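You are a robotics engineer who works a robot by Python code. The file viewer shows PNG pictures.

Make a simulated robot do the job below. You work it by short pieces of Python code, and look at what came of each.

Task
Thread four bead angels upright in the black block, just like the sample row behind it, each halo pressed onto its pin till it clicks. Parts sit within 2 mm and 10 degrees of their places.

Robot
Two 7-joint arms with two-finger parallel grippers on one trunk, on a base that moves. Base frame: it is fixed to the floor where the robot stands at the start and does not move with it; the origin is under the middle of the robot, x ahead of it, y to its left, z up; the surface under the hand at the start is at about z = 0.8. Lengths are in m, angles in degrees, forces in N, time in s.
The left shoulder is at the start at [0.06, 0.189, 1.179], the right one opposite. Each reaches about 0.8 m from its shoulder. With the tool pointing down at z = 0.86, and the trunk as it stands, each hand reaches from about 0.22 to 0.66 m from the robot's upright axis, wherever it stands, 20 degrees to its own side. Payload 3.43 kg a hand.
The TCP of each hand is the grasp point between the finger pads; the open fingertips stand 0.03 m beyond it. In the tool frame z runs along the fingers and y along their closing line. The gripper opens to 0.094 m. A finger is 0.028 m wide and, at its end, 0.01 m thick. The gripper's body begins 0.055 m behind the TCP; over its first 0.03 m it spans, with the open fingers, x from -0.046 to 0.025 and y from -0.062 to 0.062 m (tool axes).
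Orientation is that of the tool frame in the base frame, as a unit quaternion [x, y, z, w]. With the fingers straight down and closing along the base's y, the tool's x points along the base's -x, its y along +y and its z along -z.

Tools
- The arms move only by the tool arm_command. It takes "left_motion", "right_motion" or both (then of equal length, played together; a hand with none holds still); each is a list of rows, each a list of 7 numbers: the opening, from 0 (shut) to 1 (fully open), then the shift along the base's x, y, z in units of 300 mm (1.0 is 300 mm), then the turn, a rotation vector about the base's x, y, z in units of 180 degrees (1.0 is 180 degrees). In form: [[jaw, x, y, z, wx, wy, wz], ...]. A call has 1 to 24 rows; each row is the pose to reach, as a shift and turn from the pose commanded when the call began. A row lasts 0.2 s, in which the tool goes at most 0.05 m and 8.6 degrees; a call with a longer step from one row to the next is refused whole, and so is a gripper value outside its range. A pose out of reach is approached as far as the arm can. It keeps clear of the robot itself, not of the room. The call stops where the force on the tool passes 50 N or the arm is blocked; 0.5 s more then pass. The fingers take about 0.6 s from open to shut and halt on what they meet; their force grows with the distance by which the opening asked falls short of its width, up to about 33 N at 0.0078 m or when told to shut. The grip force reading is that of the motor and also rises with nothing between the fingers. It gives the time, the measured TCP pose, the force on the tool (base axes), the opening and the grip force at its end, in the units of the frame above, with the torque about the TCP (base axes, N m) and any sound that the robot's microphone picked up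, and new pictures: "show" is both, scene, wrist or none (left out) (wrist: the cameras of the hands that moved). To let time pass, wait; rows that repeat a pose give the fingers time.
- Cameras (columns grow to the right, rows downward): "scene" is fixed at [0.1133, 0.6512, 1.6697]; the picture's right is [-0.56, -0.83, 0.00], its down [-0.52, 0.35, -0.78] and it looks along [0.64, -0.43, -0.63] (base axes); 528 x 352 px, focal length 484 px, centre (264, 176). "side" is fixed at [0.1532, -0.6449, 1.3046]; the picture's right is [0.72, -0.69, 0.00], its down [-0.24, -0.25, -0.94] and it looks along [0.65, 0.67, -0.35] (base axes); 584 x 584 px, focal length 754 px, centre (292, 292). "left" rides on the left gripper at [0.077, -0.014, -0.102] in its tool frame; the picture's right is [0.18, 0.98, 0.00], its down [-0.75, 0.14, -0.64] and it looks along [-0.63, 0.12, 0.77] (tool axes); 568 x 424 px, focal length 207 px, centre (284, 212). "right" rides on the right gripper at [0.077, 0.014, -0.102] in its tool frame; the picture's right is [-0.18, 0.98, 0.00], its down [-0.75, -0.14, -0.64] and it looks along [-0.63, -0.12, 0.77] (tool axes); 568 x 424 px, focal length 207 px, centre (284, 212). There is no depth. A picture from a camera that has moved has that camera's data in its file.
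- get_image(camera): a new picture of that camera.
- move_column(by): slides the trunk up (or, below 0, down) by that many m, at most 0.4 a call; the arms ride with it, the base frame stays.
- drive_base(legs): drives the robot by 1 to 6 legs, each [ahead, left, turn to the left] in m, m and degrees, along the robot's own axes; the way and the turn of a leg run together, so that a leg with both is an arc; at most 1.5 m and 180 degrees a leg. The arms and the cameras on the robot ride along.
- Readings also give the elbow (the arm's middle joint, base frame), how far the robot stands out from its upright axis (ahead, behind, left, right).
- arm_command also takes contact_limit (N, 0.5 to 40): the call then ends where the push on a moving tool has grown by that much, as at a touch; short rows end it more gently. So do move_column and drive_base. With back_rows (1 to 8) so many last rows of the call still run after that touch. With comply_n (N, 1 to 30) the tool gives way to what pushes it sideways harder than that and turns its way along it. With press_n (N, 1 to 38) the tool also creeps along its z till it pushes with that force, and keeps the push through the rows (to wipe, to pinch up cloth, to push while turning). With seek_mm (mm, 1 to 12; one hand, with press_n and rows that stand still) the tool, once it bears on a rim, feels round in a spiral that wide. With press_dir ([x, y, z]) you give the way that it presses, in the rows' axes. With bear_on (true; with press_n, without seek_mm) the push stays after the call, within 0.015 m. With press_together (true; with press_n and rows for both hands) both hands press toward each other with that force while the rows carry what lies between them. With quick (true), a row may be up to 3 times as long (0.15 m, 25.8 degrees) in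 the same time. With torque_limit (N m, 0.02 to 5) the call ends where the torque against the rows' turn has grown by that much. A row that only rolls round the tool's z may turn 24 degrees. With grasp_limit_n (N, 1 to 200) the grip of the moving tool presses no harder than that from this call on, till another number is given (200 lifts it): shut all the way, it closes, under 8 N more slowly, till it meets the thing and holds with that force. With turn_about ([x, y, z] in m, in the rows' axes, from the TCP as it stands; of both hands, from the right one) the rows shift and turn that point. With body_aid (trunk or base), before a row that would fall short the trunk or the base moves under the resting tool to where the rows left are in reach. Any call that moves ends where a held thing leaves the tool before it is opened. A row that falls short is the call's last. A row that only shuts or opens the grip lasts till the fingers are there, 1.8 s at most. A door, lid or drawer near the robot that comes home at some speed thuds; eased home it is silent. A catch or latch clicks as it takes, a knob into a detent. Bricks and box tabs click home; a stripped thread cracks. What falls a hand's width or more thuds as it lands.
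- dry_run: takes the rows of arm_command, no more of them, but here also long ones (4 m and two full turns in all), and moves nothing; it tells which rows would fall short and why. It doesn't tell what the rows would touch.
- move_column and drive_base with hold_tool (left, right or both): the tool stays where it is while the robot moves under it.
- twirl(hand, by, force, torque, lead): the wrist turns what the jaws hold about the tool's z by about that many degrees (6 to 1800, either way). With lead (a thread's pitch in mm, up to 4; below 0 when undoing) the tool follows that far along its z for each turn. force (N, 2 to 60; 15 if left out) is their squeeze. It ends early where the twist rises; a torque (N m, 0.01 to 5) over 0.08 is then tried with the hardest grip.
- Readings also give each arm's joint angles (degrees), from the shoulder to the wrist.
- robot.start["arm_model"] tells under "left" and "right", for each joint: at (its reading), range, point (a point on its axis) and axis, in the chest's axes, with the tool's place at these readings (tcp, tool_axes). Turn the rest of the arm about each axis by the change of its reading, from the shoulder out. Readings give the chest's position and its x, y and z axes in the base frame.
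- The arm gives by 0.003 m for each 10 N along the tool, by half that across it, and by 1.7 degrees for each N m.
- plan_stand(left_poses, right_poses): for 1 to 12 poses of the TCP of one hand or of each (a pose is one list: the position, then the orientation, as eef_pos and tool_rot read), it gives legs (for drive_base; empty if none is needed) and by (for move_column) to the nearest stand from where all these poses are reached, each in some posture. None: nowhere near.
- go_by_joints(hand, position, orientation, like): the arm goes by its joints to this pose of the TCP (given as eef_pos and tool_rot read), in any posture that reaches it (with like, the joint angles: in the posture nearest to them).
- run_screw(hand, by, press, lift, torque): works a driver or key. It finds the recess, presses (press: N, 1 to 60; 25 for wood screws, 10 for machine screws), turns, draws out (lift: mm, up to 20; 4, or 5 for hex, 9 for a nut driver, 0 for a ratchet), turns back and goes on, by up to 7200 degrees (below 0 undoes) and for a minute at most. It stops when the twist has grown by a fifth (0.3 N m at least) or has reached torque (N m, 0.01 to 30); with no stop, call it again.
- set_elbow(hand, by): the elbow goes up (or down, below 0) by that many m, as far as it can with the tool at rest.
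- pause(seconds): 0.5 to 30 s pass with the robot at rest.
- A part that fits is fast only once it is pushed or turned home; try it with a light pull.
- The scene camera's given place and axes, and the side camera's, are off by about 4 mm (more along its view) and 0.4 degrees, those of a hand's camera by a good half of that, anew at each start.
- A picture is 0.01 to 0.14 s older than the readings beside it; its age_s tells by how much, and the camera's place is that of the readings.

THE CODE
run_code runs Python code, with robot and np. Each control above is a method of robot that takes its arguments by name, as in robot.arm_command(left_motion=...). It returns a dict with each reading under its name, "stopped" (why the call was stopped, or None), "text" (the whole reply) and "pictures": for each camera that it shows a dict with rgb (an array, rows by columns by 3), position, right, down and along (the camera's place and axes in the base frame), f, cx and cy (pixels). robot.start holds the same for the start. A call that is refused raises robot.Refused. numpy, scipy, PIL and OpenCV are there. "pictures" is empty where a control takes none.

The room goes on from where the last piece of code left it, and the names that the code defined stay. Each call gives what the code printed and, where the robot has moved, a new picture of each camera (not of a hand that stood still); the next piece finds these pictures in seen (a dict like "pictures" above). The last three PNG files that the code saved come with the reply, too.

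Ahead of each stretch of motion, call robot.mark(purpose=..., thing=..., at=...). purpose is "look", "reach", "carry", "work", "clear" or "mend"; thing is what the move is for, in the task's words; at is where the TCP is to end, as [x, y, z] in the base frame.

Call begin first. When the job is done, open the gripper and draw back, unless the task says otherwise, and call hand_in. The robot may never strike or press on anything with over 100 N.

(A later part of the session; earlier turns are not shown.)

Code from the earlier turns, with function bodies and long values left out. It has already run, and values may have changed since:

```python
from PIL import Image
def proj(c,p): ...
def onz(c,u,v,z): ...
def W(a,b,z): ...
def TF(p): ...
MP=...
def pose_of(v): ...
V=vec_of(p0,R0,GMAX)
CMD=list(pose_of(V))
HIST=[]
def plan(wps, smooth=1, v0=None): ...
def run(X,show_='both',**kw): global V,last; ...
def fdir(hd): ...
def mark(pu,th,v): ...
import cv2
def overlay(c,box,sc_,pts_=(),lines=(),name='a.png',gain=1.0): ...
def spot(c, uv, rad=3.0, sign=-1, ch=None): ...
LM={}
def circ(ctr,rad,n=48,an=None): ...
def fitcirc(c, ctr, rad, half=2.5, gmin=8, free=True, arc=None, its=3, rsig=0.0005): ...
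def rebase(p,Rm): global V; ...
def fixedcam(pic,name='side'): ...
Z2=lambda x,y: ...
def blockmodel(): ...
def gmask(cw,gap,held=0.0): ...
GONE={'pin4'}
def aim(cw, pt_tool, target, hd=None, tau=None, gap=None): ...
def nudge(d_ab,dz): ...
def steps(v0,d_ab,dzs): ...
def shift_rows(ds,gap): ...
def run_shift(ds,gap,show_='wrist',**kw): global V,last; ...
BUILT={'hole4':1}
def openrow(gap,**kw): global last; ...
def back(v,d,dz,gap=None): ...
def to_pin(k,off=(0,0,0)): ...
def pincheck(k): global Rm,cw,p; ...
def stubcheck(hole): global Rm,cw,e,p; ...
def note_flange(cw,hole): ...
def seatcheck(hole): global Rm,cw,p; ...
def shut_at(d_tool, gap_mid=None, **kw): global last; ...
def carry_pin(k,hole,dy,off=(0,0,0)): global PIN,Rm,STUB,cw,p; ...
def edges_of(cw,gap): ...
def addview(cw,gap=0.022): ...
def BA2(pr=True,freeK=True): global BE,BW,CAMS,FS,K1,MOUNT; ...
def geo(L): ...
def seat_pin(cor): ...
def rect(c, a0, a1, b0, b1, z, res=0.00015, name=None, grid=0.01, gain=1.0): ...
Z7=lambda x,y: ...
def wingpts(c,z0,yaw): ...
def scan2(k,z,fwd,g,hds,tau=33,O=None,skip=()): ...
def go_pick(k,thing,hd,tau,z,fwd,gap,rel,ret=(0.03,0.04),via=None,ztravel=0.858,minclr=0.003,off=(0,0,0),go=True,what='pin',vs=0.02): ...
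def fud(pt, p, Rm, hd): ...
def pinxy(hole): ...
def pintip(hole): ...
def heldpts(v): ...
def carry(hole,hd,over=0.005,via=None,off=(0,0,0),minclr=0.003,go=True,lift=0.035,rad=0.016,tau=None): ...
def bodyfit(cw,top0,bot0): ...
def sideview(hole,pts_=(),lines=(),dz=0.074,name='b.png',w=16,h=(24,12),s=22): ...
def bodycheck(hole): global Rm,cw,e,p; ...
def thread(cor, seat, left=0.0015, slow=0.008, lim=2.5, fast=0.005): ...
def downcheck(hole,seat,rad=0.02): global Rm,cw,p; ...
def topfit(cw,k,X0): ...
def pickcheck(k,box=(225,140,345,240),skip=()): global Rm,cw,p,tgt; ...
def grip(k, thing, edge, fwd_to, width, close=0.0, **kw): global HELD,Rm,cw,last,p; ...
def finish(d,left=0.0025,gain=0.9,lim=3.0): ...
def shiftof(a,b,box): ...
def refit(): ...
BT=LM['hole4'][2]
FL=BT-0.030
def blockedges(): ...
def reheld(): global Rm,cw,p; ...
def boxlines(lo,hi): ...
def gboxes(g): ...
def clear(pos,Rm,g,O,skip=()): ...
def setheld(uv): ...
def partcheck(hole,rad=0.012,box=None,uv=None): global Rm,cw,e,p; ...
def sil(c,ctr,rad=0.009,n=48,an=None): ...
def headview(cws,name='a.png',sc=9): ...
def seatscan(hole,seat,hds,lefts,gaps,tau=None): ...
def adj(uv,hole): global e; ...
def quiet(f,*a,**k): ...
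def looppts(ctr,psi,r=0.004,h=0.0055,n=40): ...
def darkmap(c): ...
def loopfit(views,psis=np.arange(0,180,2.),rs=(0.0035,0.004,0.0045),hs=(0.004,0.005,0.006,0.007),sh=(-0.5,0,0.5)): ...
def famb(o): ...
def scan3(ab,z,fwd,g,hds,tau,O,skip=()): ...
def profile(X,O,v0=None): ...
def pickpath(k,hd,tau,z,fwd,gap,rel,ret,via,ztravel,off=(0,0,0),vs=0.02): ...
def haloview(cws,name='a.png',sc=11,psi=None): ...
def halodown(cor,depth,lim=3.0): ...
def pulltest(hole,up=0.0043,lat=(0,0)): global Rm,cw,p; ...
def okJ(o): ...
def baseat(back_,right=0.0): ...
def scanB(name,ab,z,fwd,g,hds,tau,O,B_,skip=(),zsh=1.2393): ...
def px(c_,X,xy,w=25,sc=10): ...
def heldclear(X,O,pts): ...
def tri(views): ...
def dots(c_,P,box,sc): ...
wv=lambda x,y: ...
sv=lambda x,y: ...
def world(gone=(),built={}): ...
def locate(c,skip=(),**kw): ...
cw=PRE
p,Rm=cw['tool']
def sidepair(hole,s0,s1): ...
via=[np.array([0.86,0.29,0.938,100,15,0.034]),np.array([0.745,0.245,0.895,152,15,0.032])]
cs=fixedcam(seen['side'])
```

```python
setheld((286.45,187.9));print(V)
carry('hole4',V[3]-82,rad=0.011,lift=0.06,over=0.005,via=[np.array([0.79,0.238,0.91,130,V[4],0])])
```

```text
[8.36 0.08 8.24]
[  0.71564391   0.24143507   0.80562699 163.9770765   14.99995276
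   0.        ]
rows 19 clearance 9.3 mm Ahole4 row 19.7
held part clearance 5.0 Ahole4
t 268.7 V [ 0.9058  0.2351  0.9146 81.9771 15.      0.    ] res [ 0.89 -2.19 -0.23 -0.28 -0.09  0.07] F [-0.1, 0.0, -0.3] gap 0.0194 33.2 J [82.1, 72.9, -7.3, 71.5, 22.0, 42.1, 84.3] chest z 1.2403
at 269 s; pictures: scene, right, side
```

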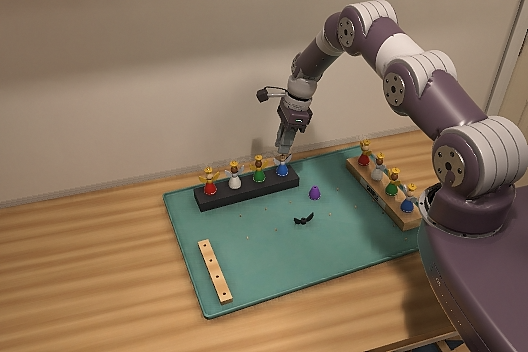

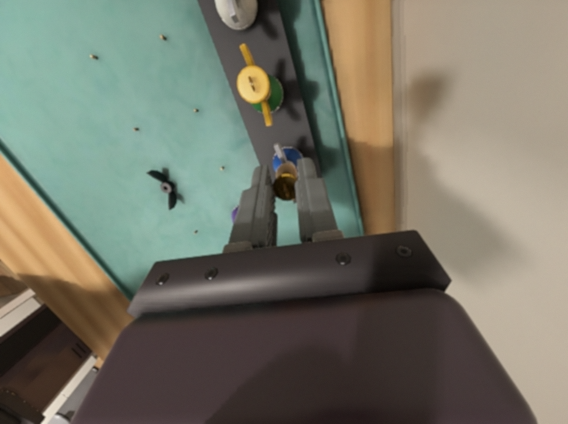

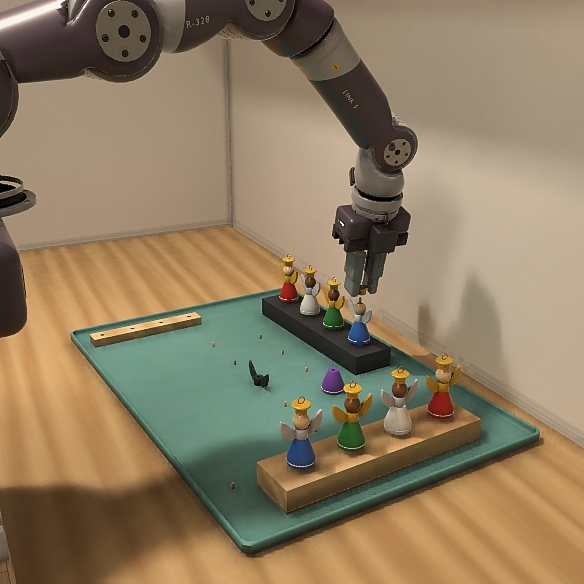

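```python
partcheck('hole4',rad=0.012);haloview([cw],psi=90.6)
```

```text
located: vs readings [0.7 0.  0.2] [-0.01 -0.02  0.02] vs cmd [ 0.67 -1.25  0.64] [-0.31 -0.07  0.2 ]
   [] edges [(33, -0.04), (37, 0.04)]
top px fit [287.03 187.56] used [286.45 187.9 ] bottom - tip [ 0.64 -1.26  5.6 ]
at 269 s; pictures: c.png, b.png, a.png
```

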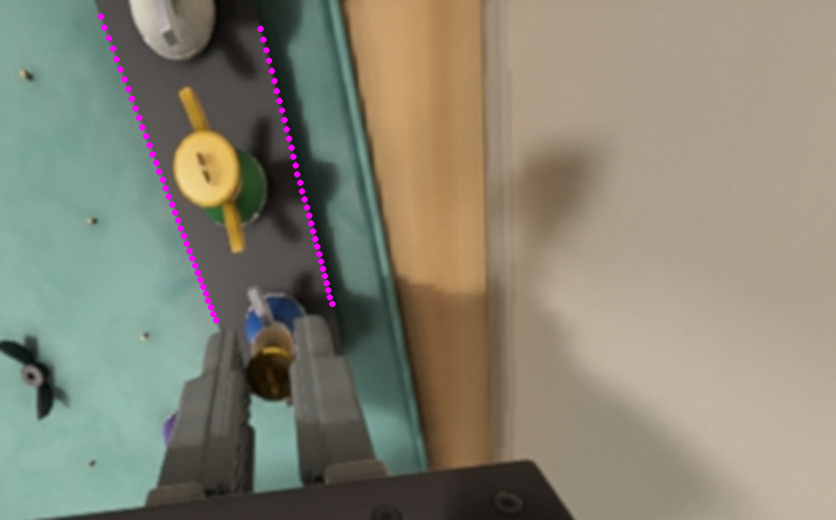

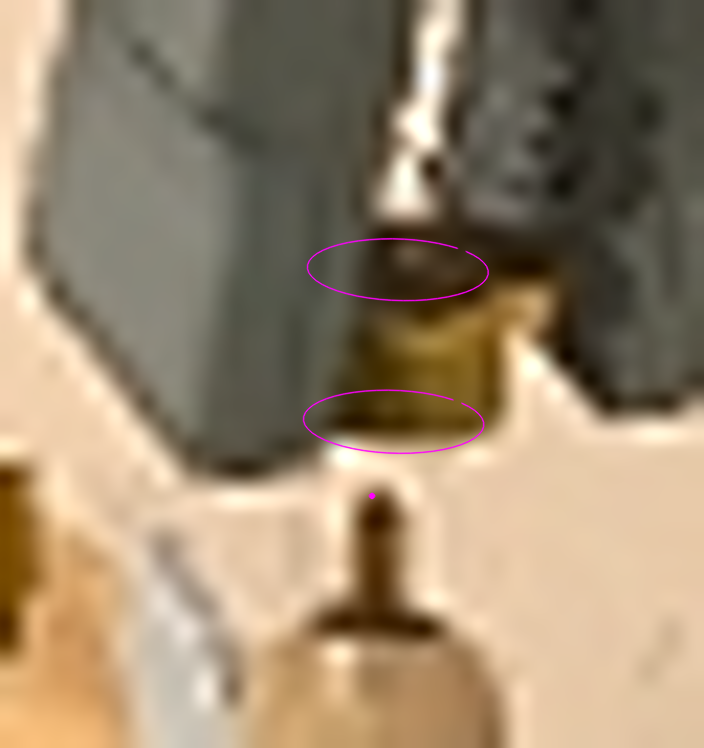

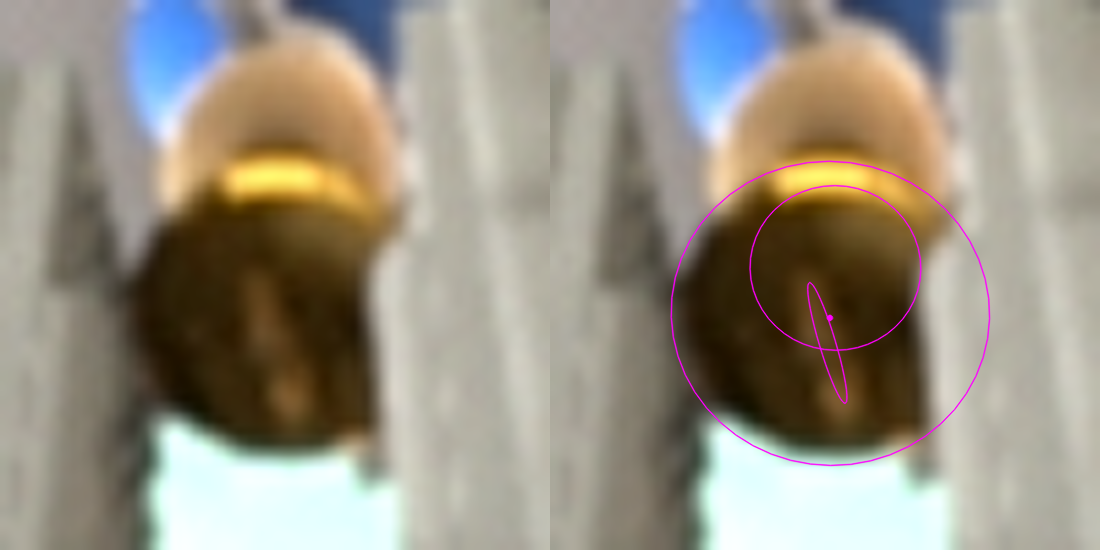

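```python
q=spot(cw['raw'],proj(cw,LM['black']),2.5);print('black seen-map',np.round(TF(onz(cw,*q,LM['black'][2])-LM['black'])*1000,2))
Xh=np.array([*pinxy('hole3')[:2],BT+0.0768]);F=fitcirc(cw,Xh,0.0102,half=3,rsig=0.0002);print('green halo seen-pin',np.round(TF(F['c']-Xh)*1000,2),F['n'],F['r'])
overlay(cw,(250,135,330,215),10,pts_=[proj(cw,np.array([*pinxy('hole4')[:2],BT+0.0646]))],lines=[sil(cw,np.array([*pinxy('hole4')[:2],BT+0.0561])),proj(cw,circ(np.array([*pinxy('hole4')[:2],BT+0.0085]),0.016))],name='a.png',gain=1.2)
cs=fixedcam(seen['side']);acc=np.mean([robot.get_image(camera='side')['pictures']['side']['rgb'].astype(float) for _ in range(3)],0);cs['rgb']=acc
u,v=proj(cs,pintip('hole4')).astype(int);overlay(cs,(u-14,v-20,u+16,v+14),26,name='b.png',gain=1.6)
d=pintip('hole4')-cs['position'];print('side right dir',TF(np.cross(d,[0,0,1])/np.linalg.norm(d[:2])))
```

```text
black seen-map [0.34 0.03 0.  ]
green halo seen-pin [ 0.09 -0.12  0.  ] 59 0.01049264265869982
side right dir [ 0.80580837 -0.59217639  0.        ]
at 269 s; pictures: a.png, b.png
```

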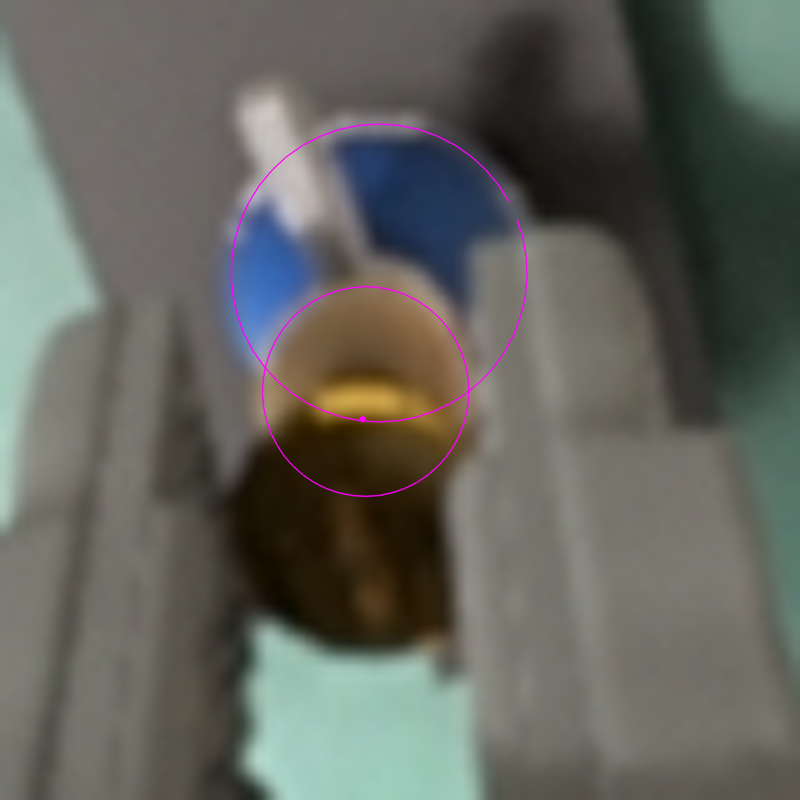

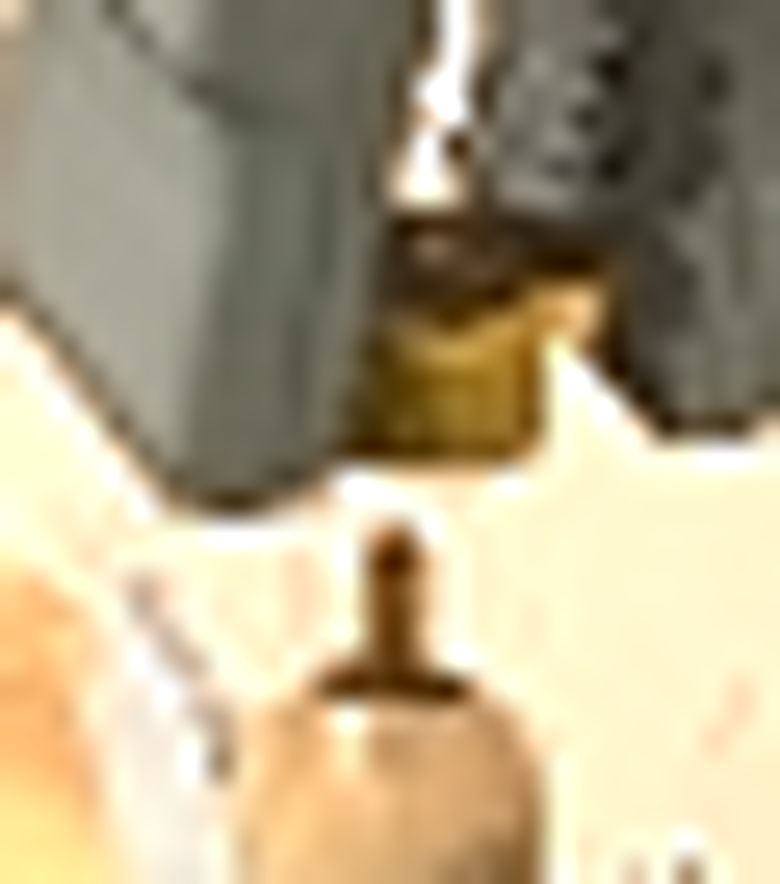

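```python
o=halodown([-0.0010,0.0012],0.0106,lim=6.0)
print(o['right_eef_pos'])
PRE=locate(o['pictures']['right'],name=None,hide=[HELD['bot']+circ([0,0,0.005],0.012,12)@CMD[1]]);cw=PRE;p,Rm=cw['tool']
print('bottom over block',np.round(TF(p+Rm@HELD['bot']-np.array([*pinxy('hole4')[:2],BT]))*1000,2));haloview([cw])
```

```text
chest axes: [[0.3036, 0.9528, -0.0004], [-0.9528, 0.3036, 0.0009], [0.001, 0.0001, 1.0]]
heard: snap
stops so far: 1
stopped in row 13 (right hand): the force on the tool changed by as much as was asked; the commanded pose now lies on the row's line, as far along as the tool got
t 272.1 V [ 0.9059  0.2336  0.903  82.1802 14.7041  0.    ] F [-0.4, 0.1, -0.4] M [0.03, 0.07, 0.0] gap 0.0194 33.0 J [82.0, 74.6, -6.9, 70.2, 22.4, 41.5, 84.1]
heard: snap
[0.9371, 0.0343, 0.9356]
located: vs readings [ 0.9  0.  -1.1] [-0.05 -0.03 -0.05] vs cmd [-0.32  1.45 -1.36] [0.07 0.16 0.04]
   [] edges [(35, -0.05), (33, 0.01)]
bottom over block [-0.31 -0.1  66.  ]
at 272 s; pictures: scene, right, side, a.png
```

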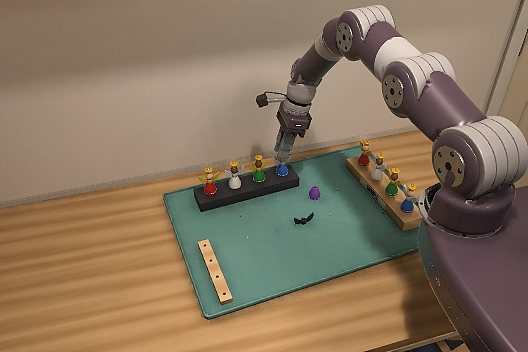

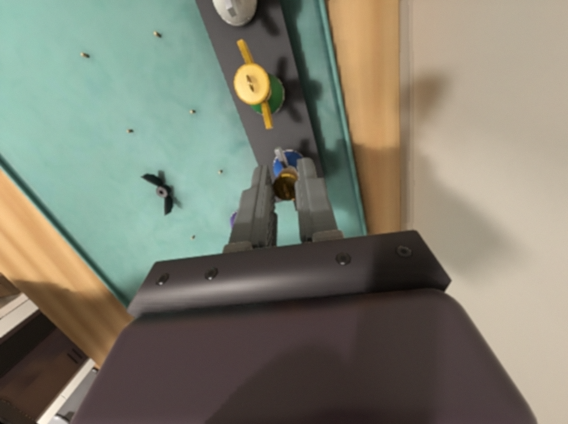

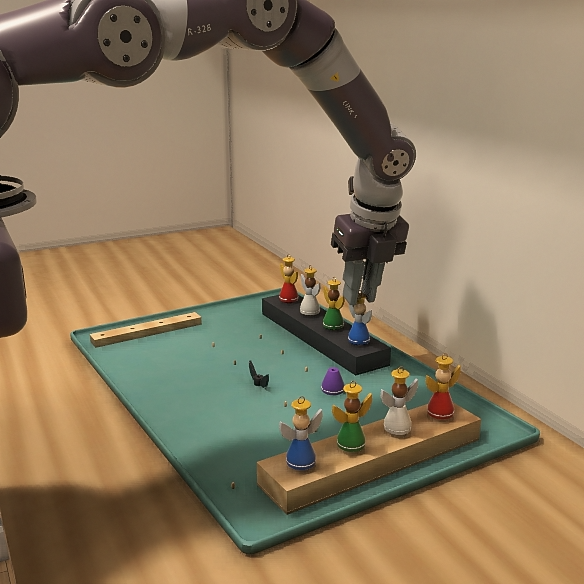

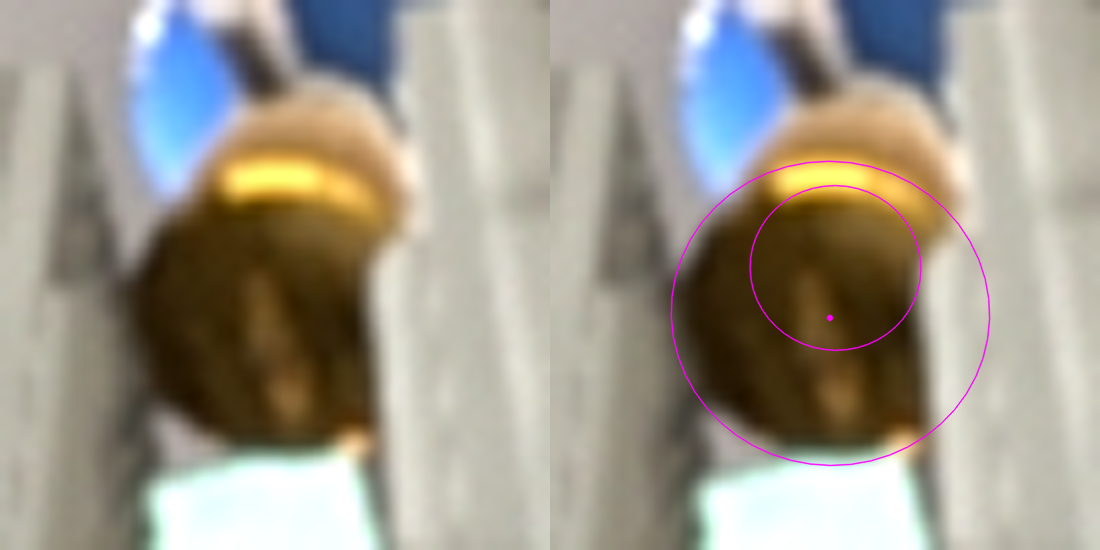

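```python
SIDE0=seen['side'];rebase(p,Rm)
pulltest('hole4',0.0024)
s1=robot.get_image(camera='side')['pictures']['side'];sidepair('hole4',SIDE0,s1)
```

```text
t 272.8 V [ 0.9056  0.2351  0.9041 82.2157 14.7535  0.    ] F [-0.4, -0.6, -0.2] M [0.02, 0.02, 0.0] gap 0.0194 32.8 J [81.9, 74.0, -6.8, 70.9, 22.5, 41.2, 84.0]
located: vs readings [ 0.4  0.  -0.6] [-0.03 -0.01 -0.09] vs cmd [-0.74 -0.33 -0.92] [-0.05 -0.03 -0.02]
   [] edges [(34, -0.03), (36, 0.02)]
rose [-0.76 -0.3   1.47] by readings 0.5
body shift px [-0.30126572 -0.6121358 ]
at 273 s; pictures: scene, side, a.png, b.png
```

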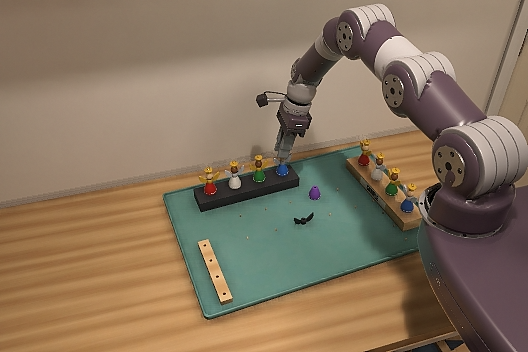

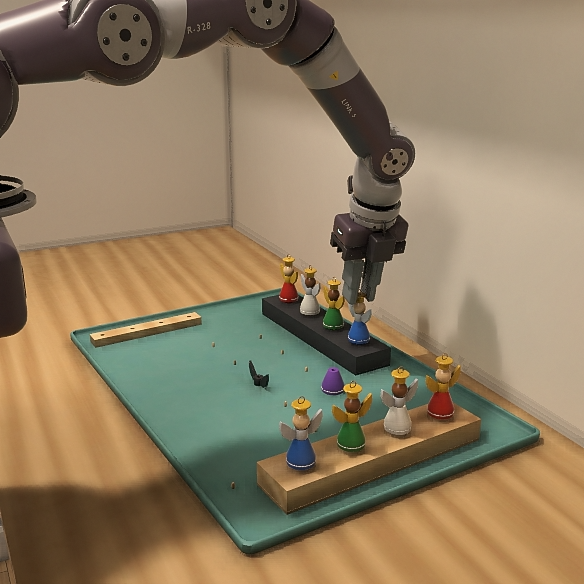

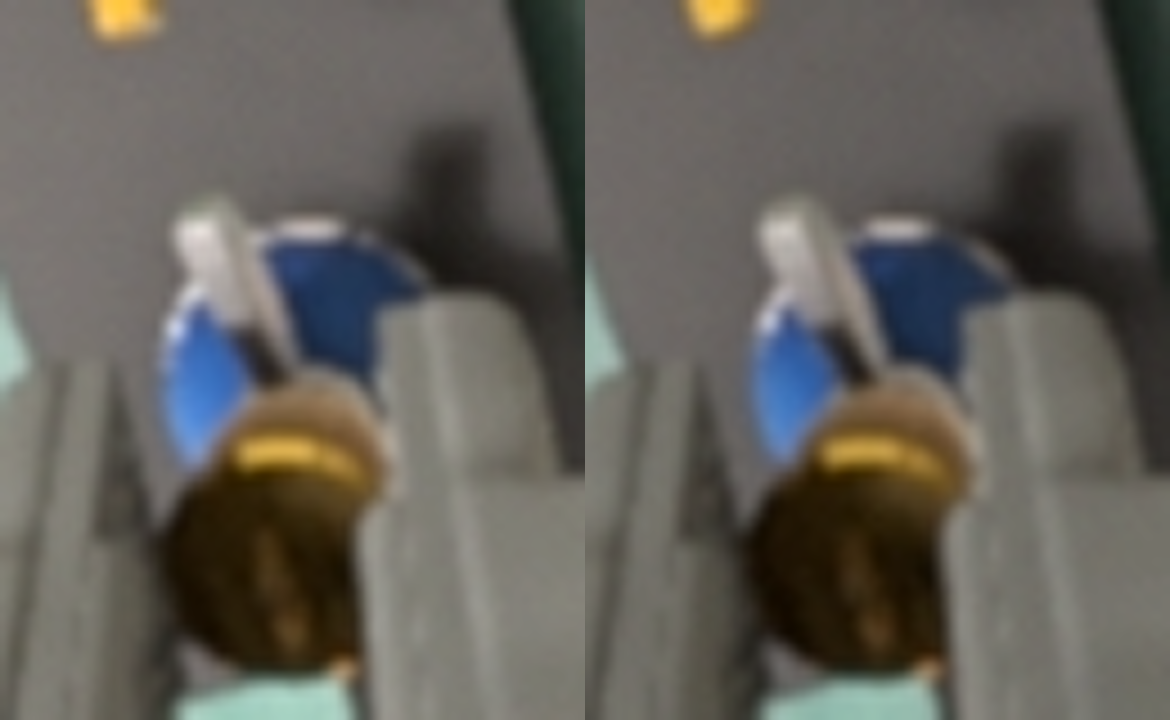

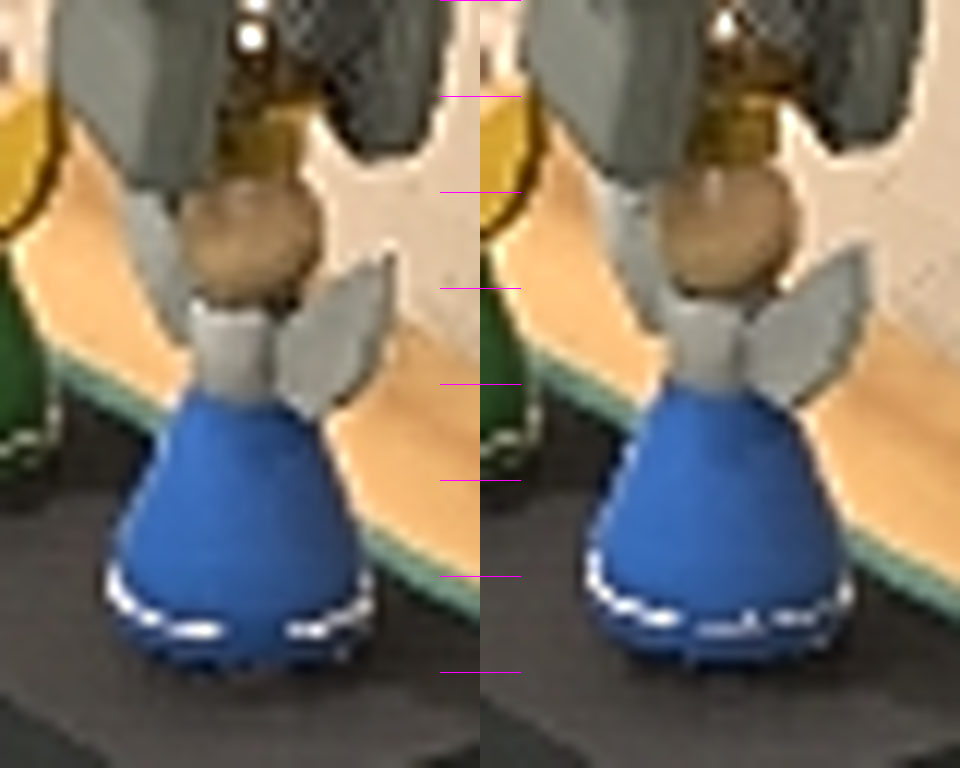

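```python
rebase(p,Rm)
mark('work','halo',nudge(np.array([0.0007,0.0002]),-0.0023))
o=run_shift([[0.0005,0.0002,-0.0013],[0.0007,0.0002,-0.0023]],0.0,show_='none')
V[2]=BT+0.0655+0.0026;CMD[:]=pose_of(V);BUILT['hole4']=5
v0=V.copy();v0[5]=0.034;r1=back(v0,0.004,0.036);t1=np.array([0.83,0.215,1.02,82,18,0.06])
X=plan([(r1,0.025),(t1,0.04)],v0=v0);profile(X,world(GONE,BUILT),v0)
mark('clear','halo',t1);openrow(0.034,grasp_limit_n=200);o=run(X,show_='both')
```

```text
t 273.4 V [ 0.9055  0.2349  0.9008 82.1935 14.7039  0.    ] F [-0.7, 1.1, 0.3] M [0.05, 0.07, -0.01] gap 0.0194 33.1 J [82.0, 74.3, -6.8, 70.5, 22.5, 41.4, 83.9]
7:Ahole4 7:Ahole4 17:Ahole4 37:Ahole4 63:Ahole4 89:Ahole4 106:Ahole4
open: gap 0.0334 [-0.1, -0.1, 0.1] None []
t 276.4 V [8.30e-01 2.15e-01 1.02e+00 8.20e+01 1.80e+01 6.00e-02] res [ 2.27 -1.39  0.54  0.29 -0.2  -0.37] F [0.1, 0.2, 0.2] gap 0.0607 0.0 J [85.8, 46.4, -2.8, 98.7, 29.7, 39.0, 74.0] chest z 1.2408
at 276 s; pictures: scene, right, side
```

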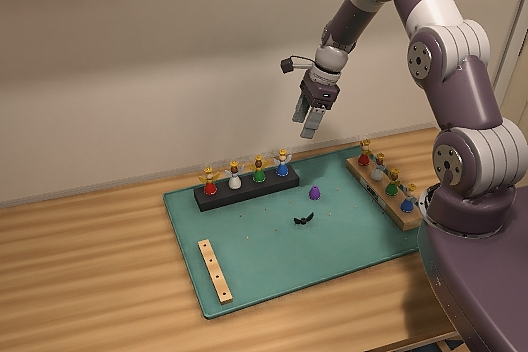

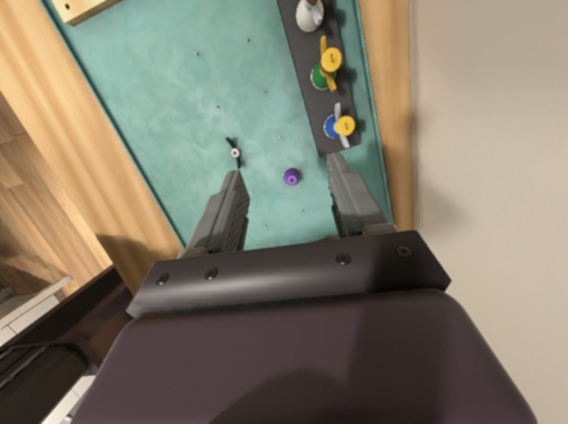

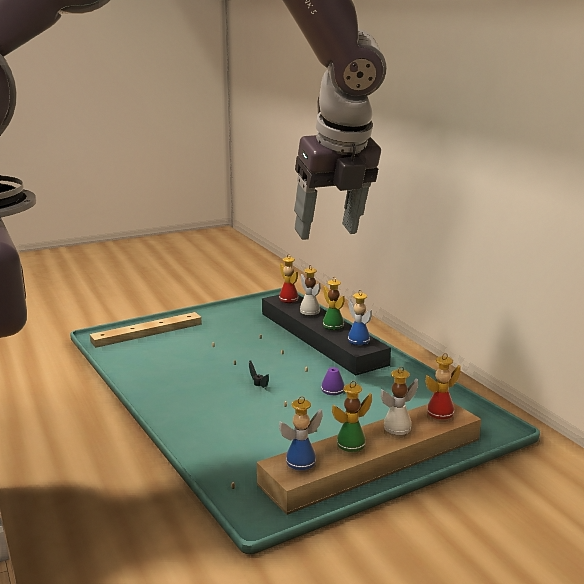

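```python
cw=locate(seen['right'],name=None)
cs=fixedcam(seen['side'])
def outline(c_,ab,yaw):
    P=W(*ab,0);L_=[proj(c_,circ(P+[0,0,BT+0.0770],0.0105,an=np.linspace(0,2*np.pi,33))),sil(c_,P+[0,0,BT+0.0565])]
    tips=[proj(c_,P+W(*fdir(yaw),0)*s*0.0255+[0,0,BT+0.0632]) for s in(1,-1)]
    return L_,tips
L_=[];T_=[]
for h_ in('hole1','hole2','hole3','hole4'):
    a_,b_=outline(cs,MP[h_],90.6);L_+=a_;T_+=b_
A=overlay(cs,(268,246,388,356),5,name=None,gain=1.15);B2=overlay(cs,(268,246,388,356),5,pts_=T_,lines=L_,name=None,gain=1.15)
L_=[];T_=[]
for i in range(4):
    a_,b_=outline(cs,MP['samp%d'%i],0);L_+=a_;T_+=b_
C2=overlay(cs,(240,345,480,480),5,pts_=T_,lines=L_,name=None,gain=1.15)
Image.fromarray(np.vstack([np.hstack([A,B2]),C2])).save('a.png')
L_=[];T_=[]
for h_ in('hole3','hole4'):
    a_,b_=outline(cw,MP[h_],90.6);L_+=a_;T_+=b_
A=overlay(cw,(295,25,375,160),6,pts_=T_,lines=L_,name=None)
hb=[h for h in HIST if abs(h['V'][3]-62)<0.1 and h['V'][2]>0.9][-1];c_=hb['pics']['right']
B2=rect(c_,0.87,0.94,0.345,0.48,BT+0.063,res=0.000167,grid=0.01)
B2=np.rot90(B2,-1);B2=cv2.resize(np.ascontiguousarray(B2),(int(B2.shape[1]*A.shape[0]/B2.shape[0]),A.shape[0]))
Image.fromarray(np.hstack([A,B2])).save('b.png')
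s0=robot.start['pictures']['side']['rgb'];s1=seen['side']['rgb']
Image.fromarray(cv2.resize(np.vstack([s0[240:560,60:560],s1[240:560,60:560]]),None,fx=2,fy=2,interpolation=cv2.INTER_CUBIC)).save('c.png')
for h_ in('hole3','hole4'):
    Xh=np.array([*pinxy(h_)[:2],BT+0.0768]);F=fitcirc(cw,Xh,0.0102,half=3,rsig=0.0002);print(h_,'halo - hole',np.round(TF(F['c']-Xh)*1000,2))
for k in('purple','black'):
    q=spot(cw['raw'],proj(cw,LM[k]),2.0);print(k,np.round(TF(onz(cw,*q,LM[k][2])-LM[k])*1000,2))
```

```text
located: vs readings [-2.9 -0.5 -0.4] [-0.04  0.12  0.06] vs cmd [-1.62 -0.66  0.01] [ 0.16 -0.02 -0.3 ]
   [] edges [(28, 0.01), (4, -0.04)]
hole3 halo - hole [-3.42 -0.64  0.  ]
hole4 halo - hole [-3.71 -0.44  0.  ]
purple [0.94 1.2  0.  ]
black [-3.74 -0.56  0.  ]
at 276 s; pictures: a.png, b.png, c.png
```

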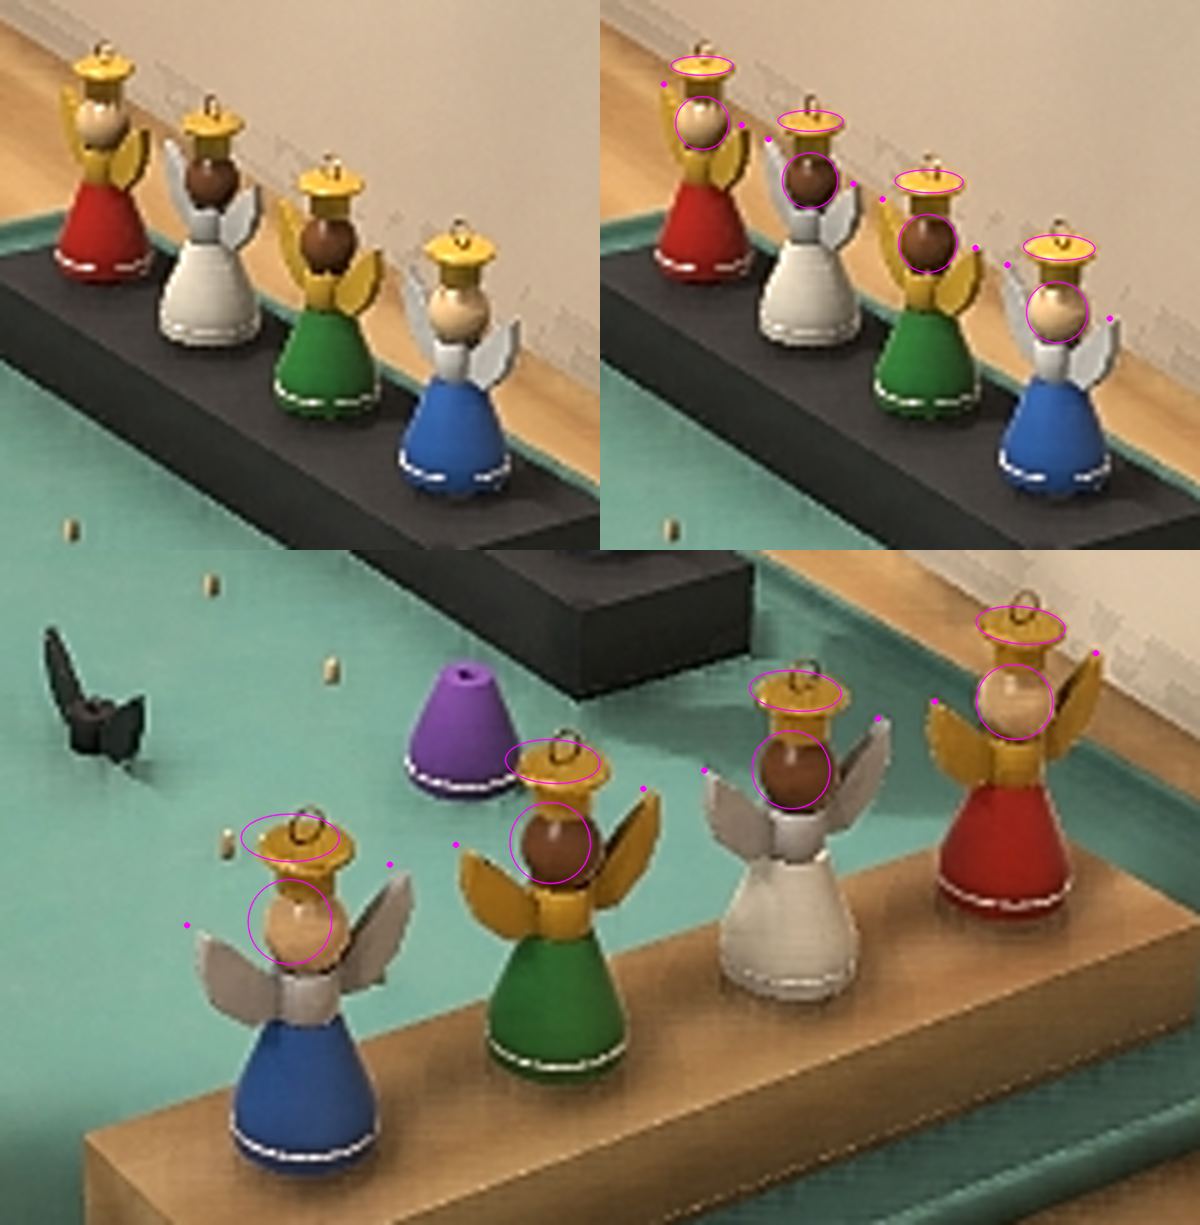

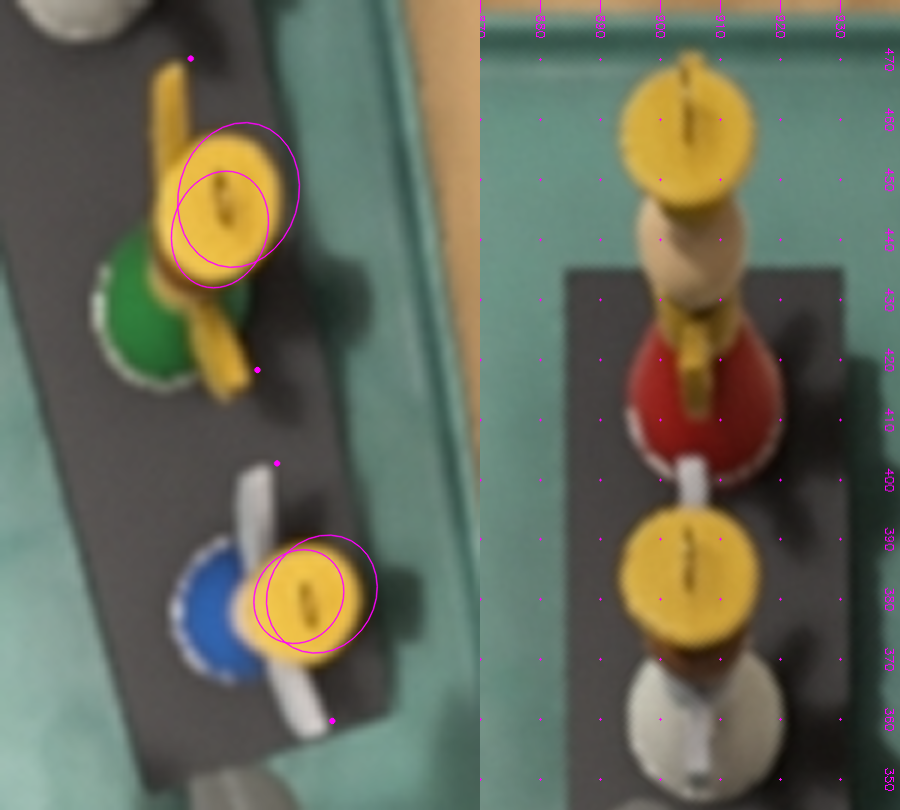

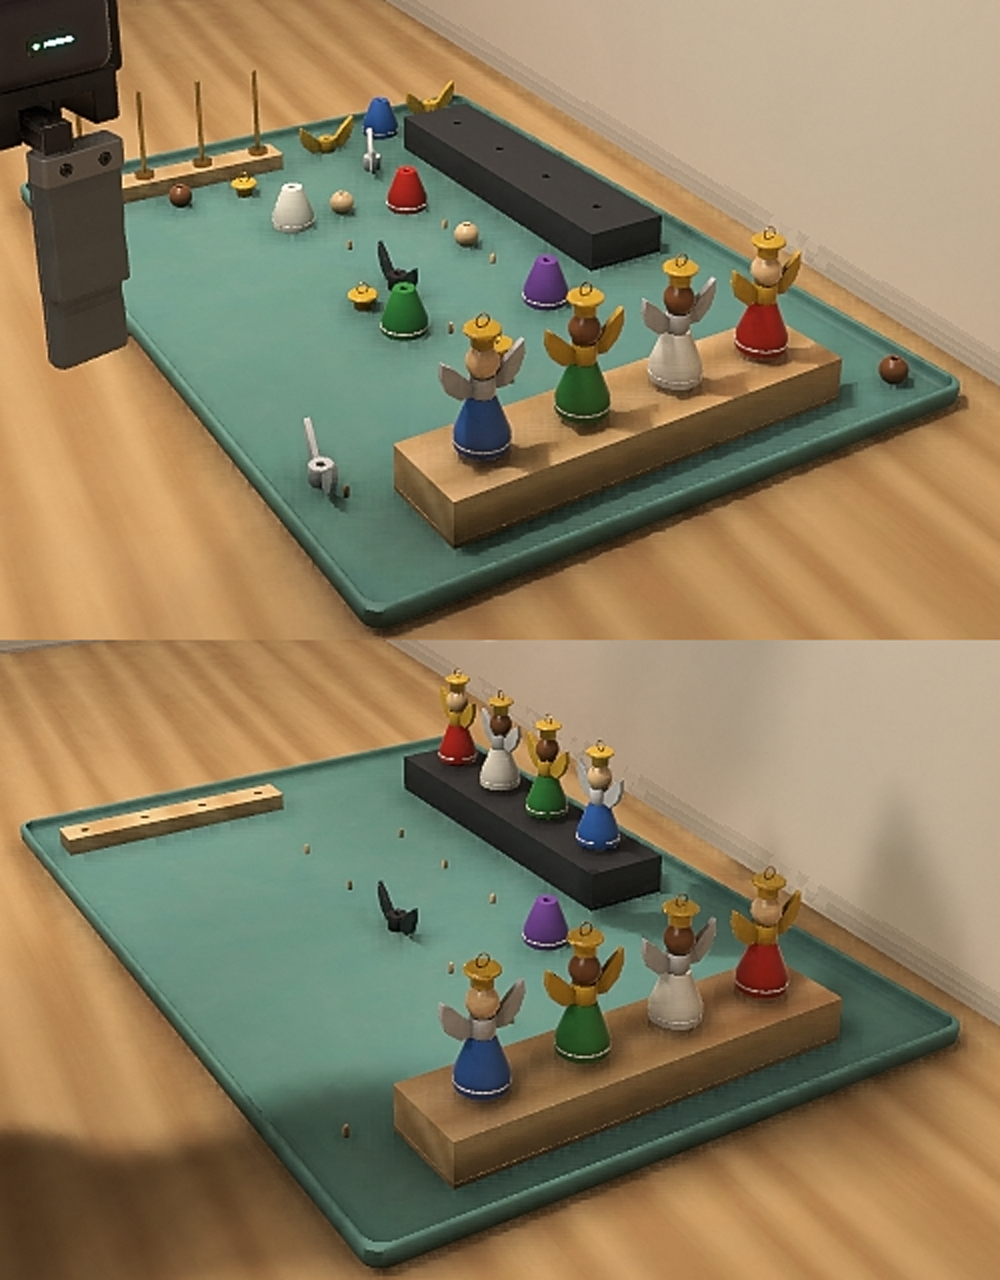

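Request:
hand_in()

```text
Handed in.
```

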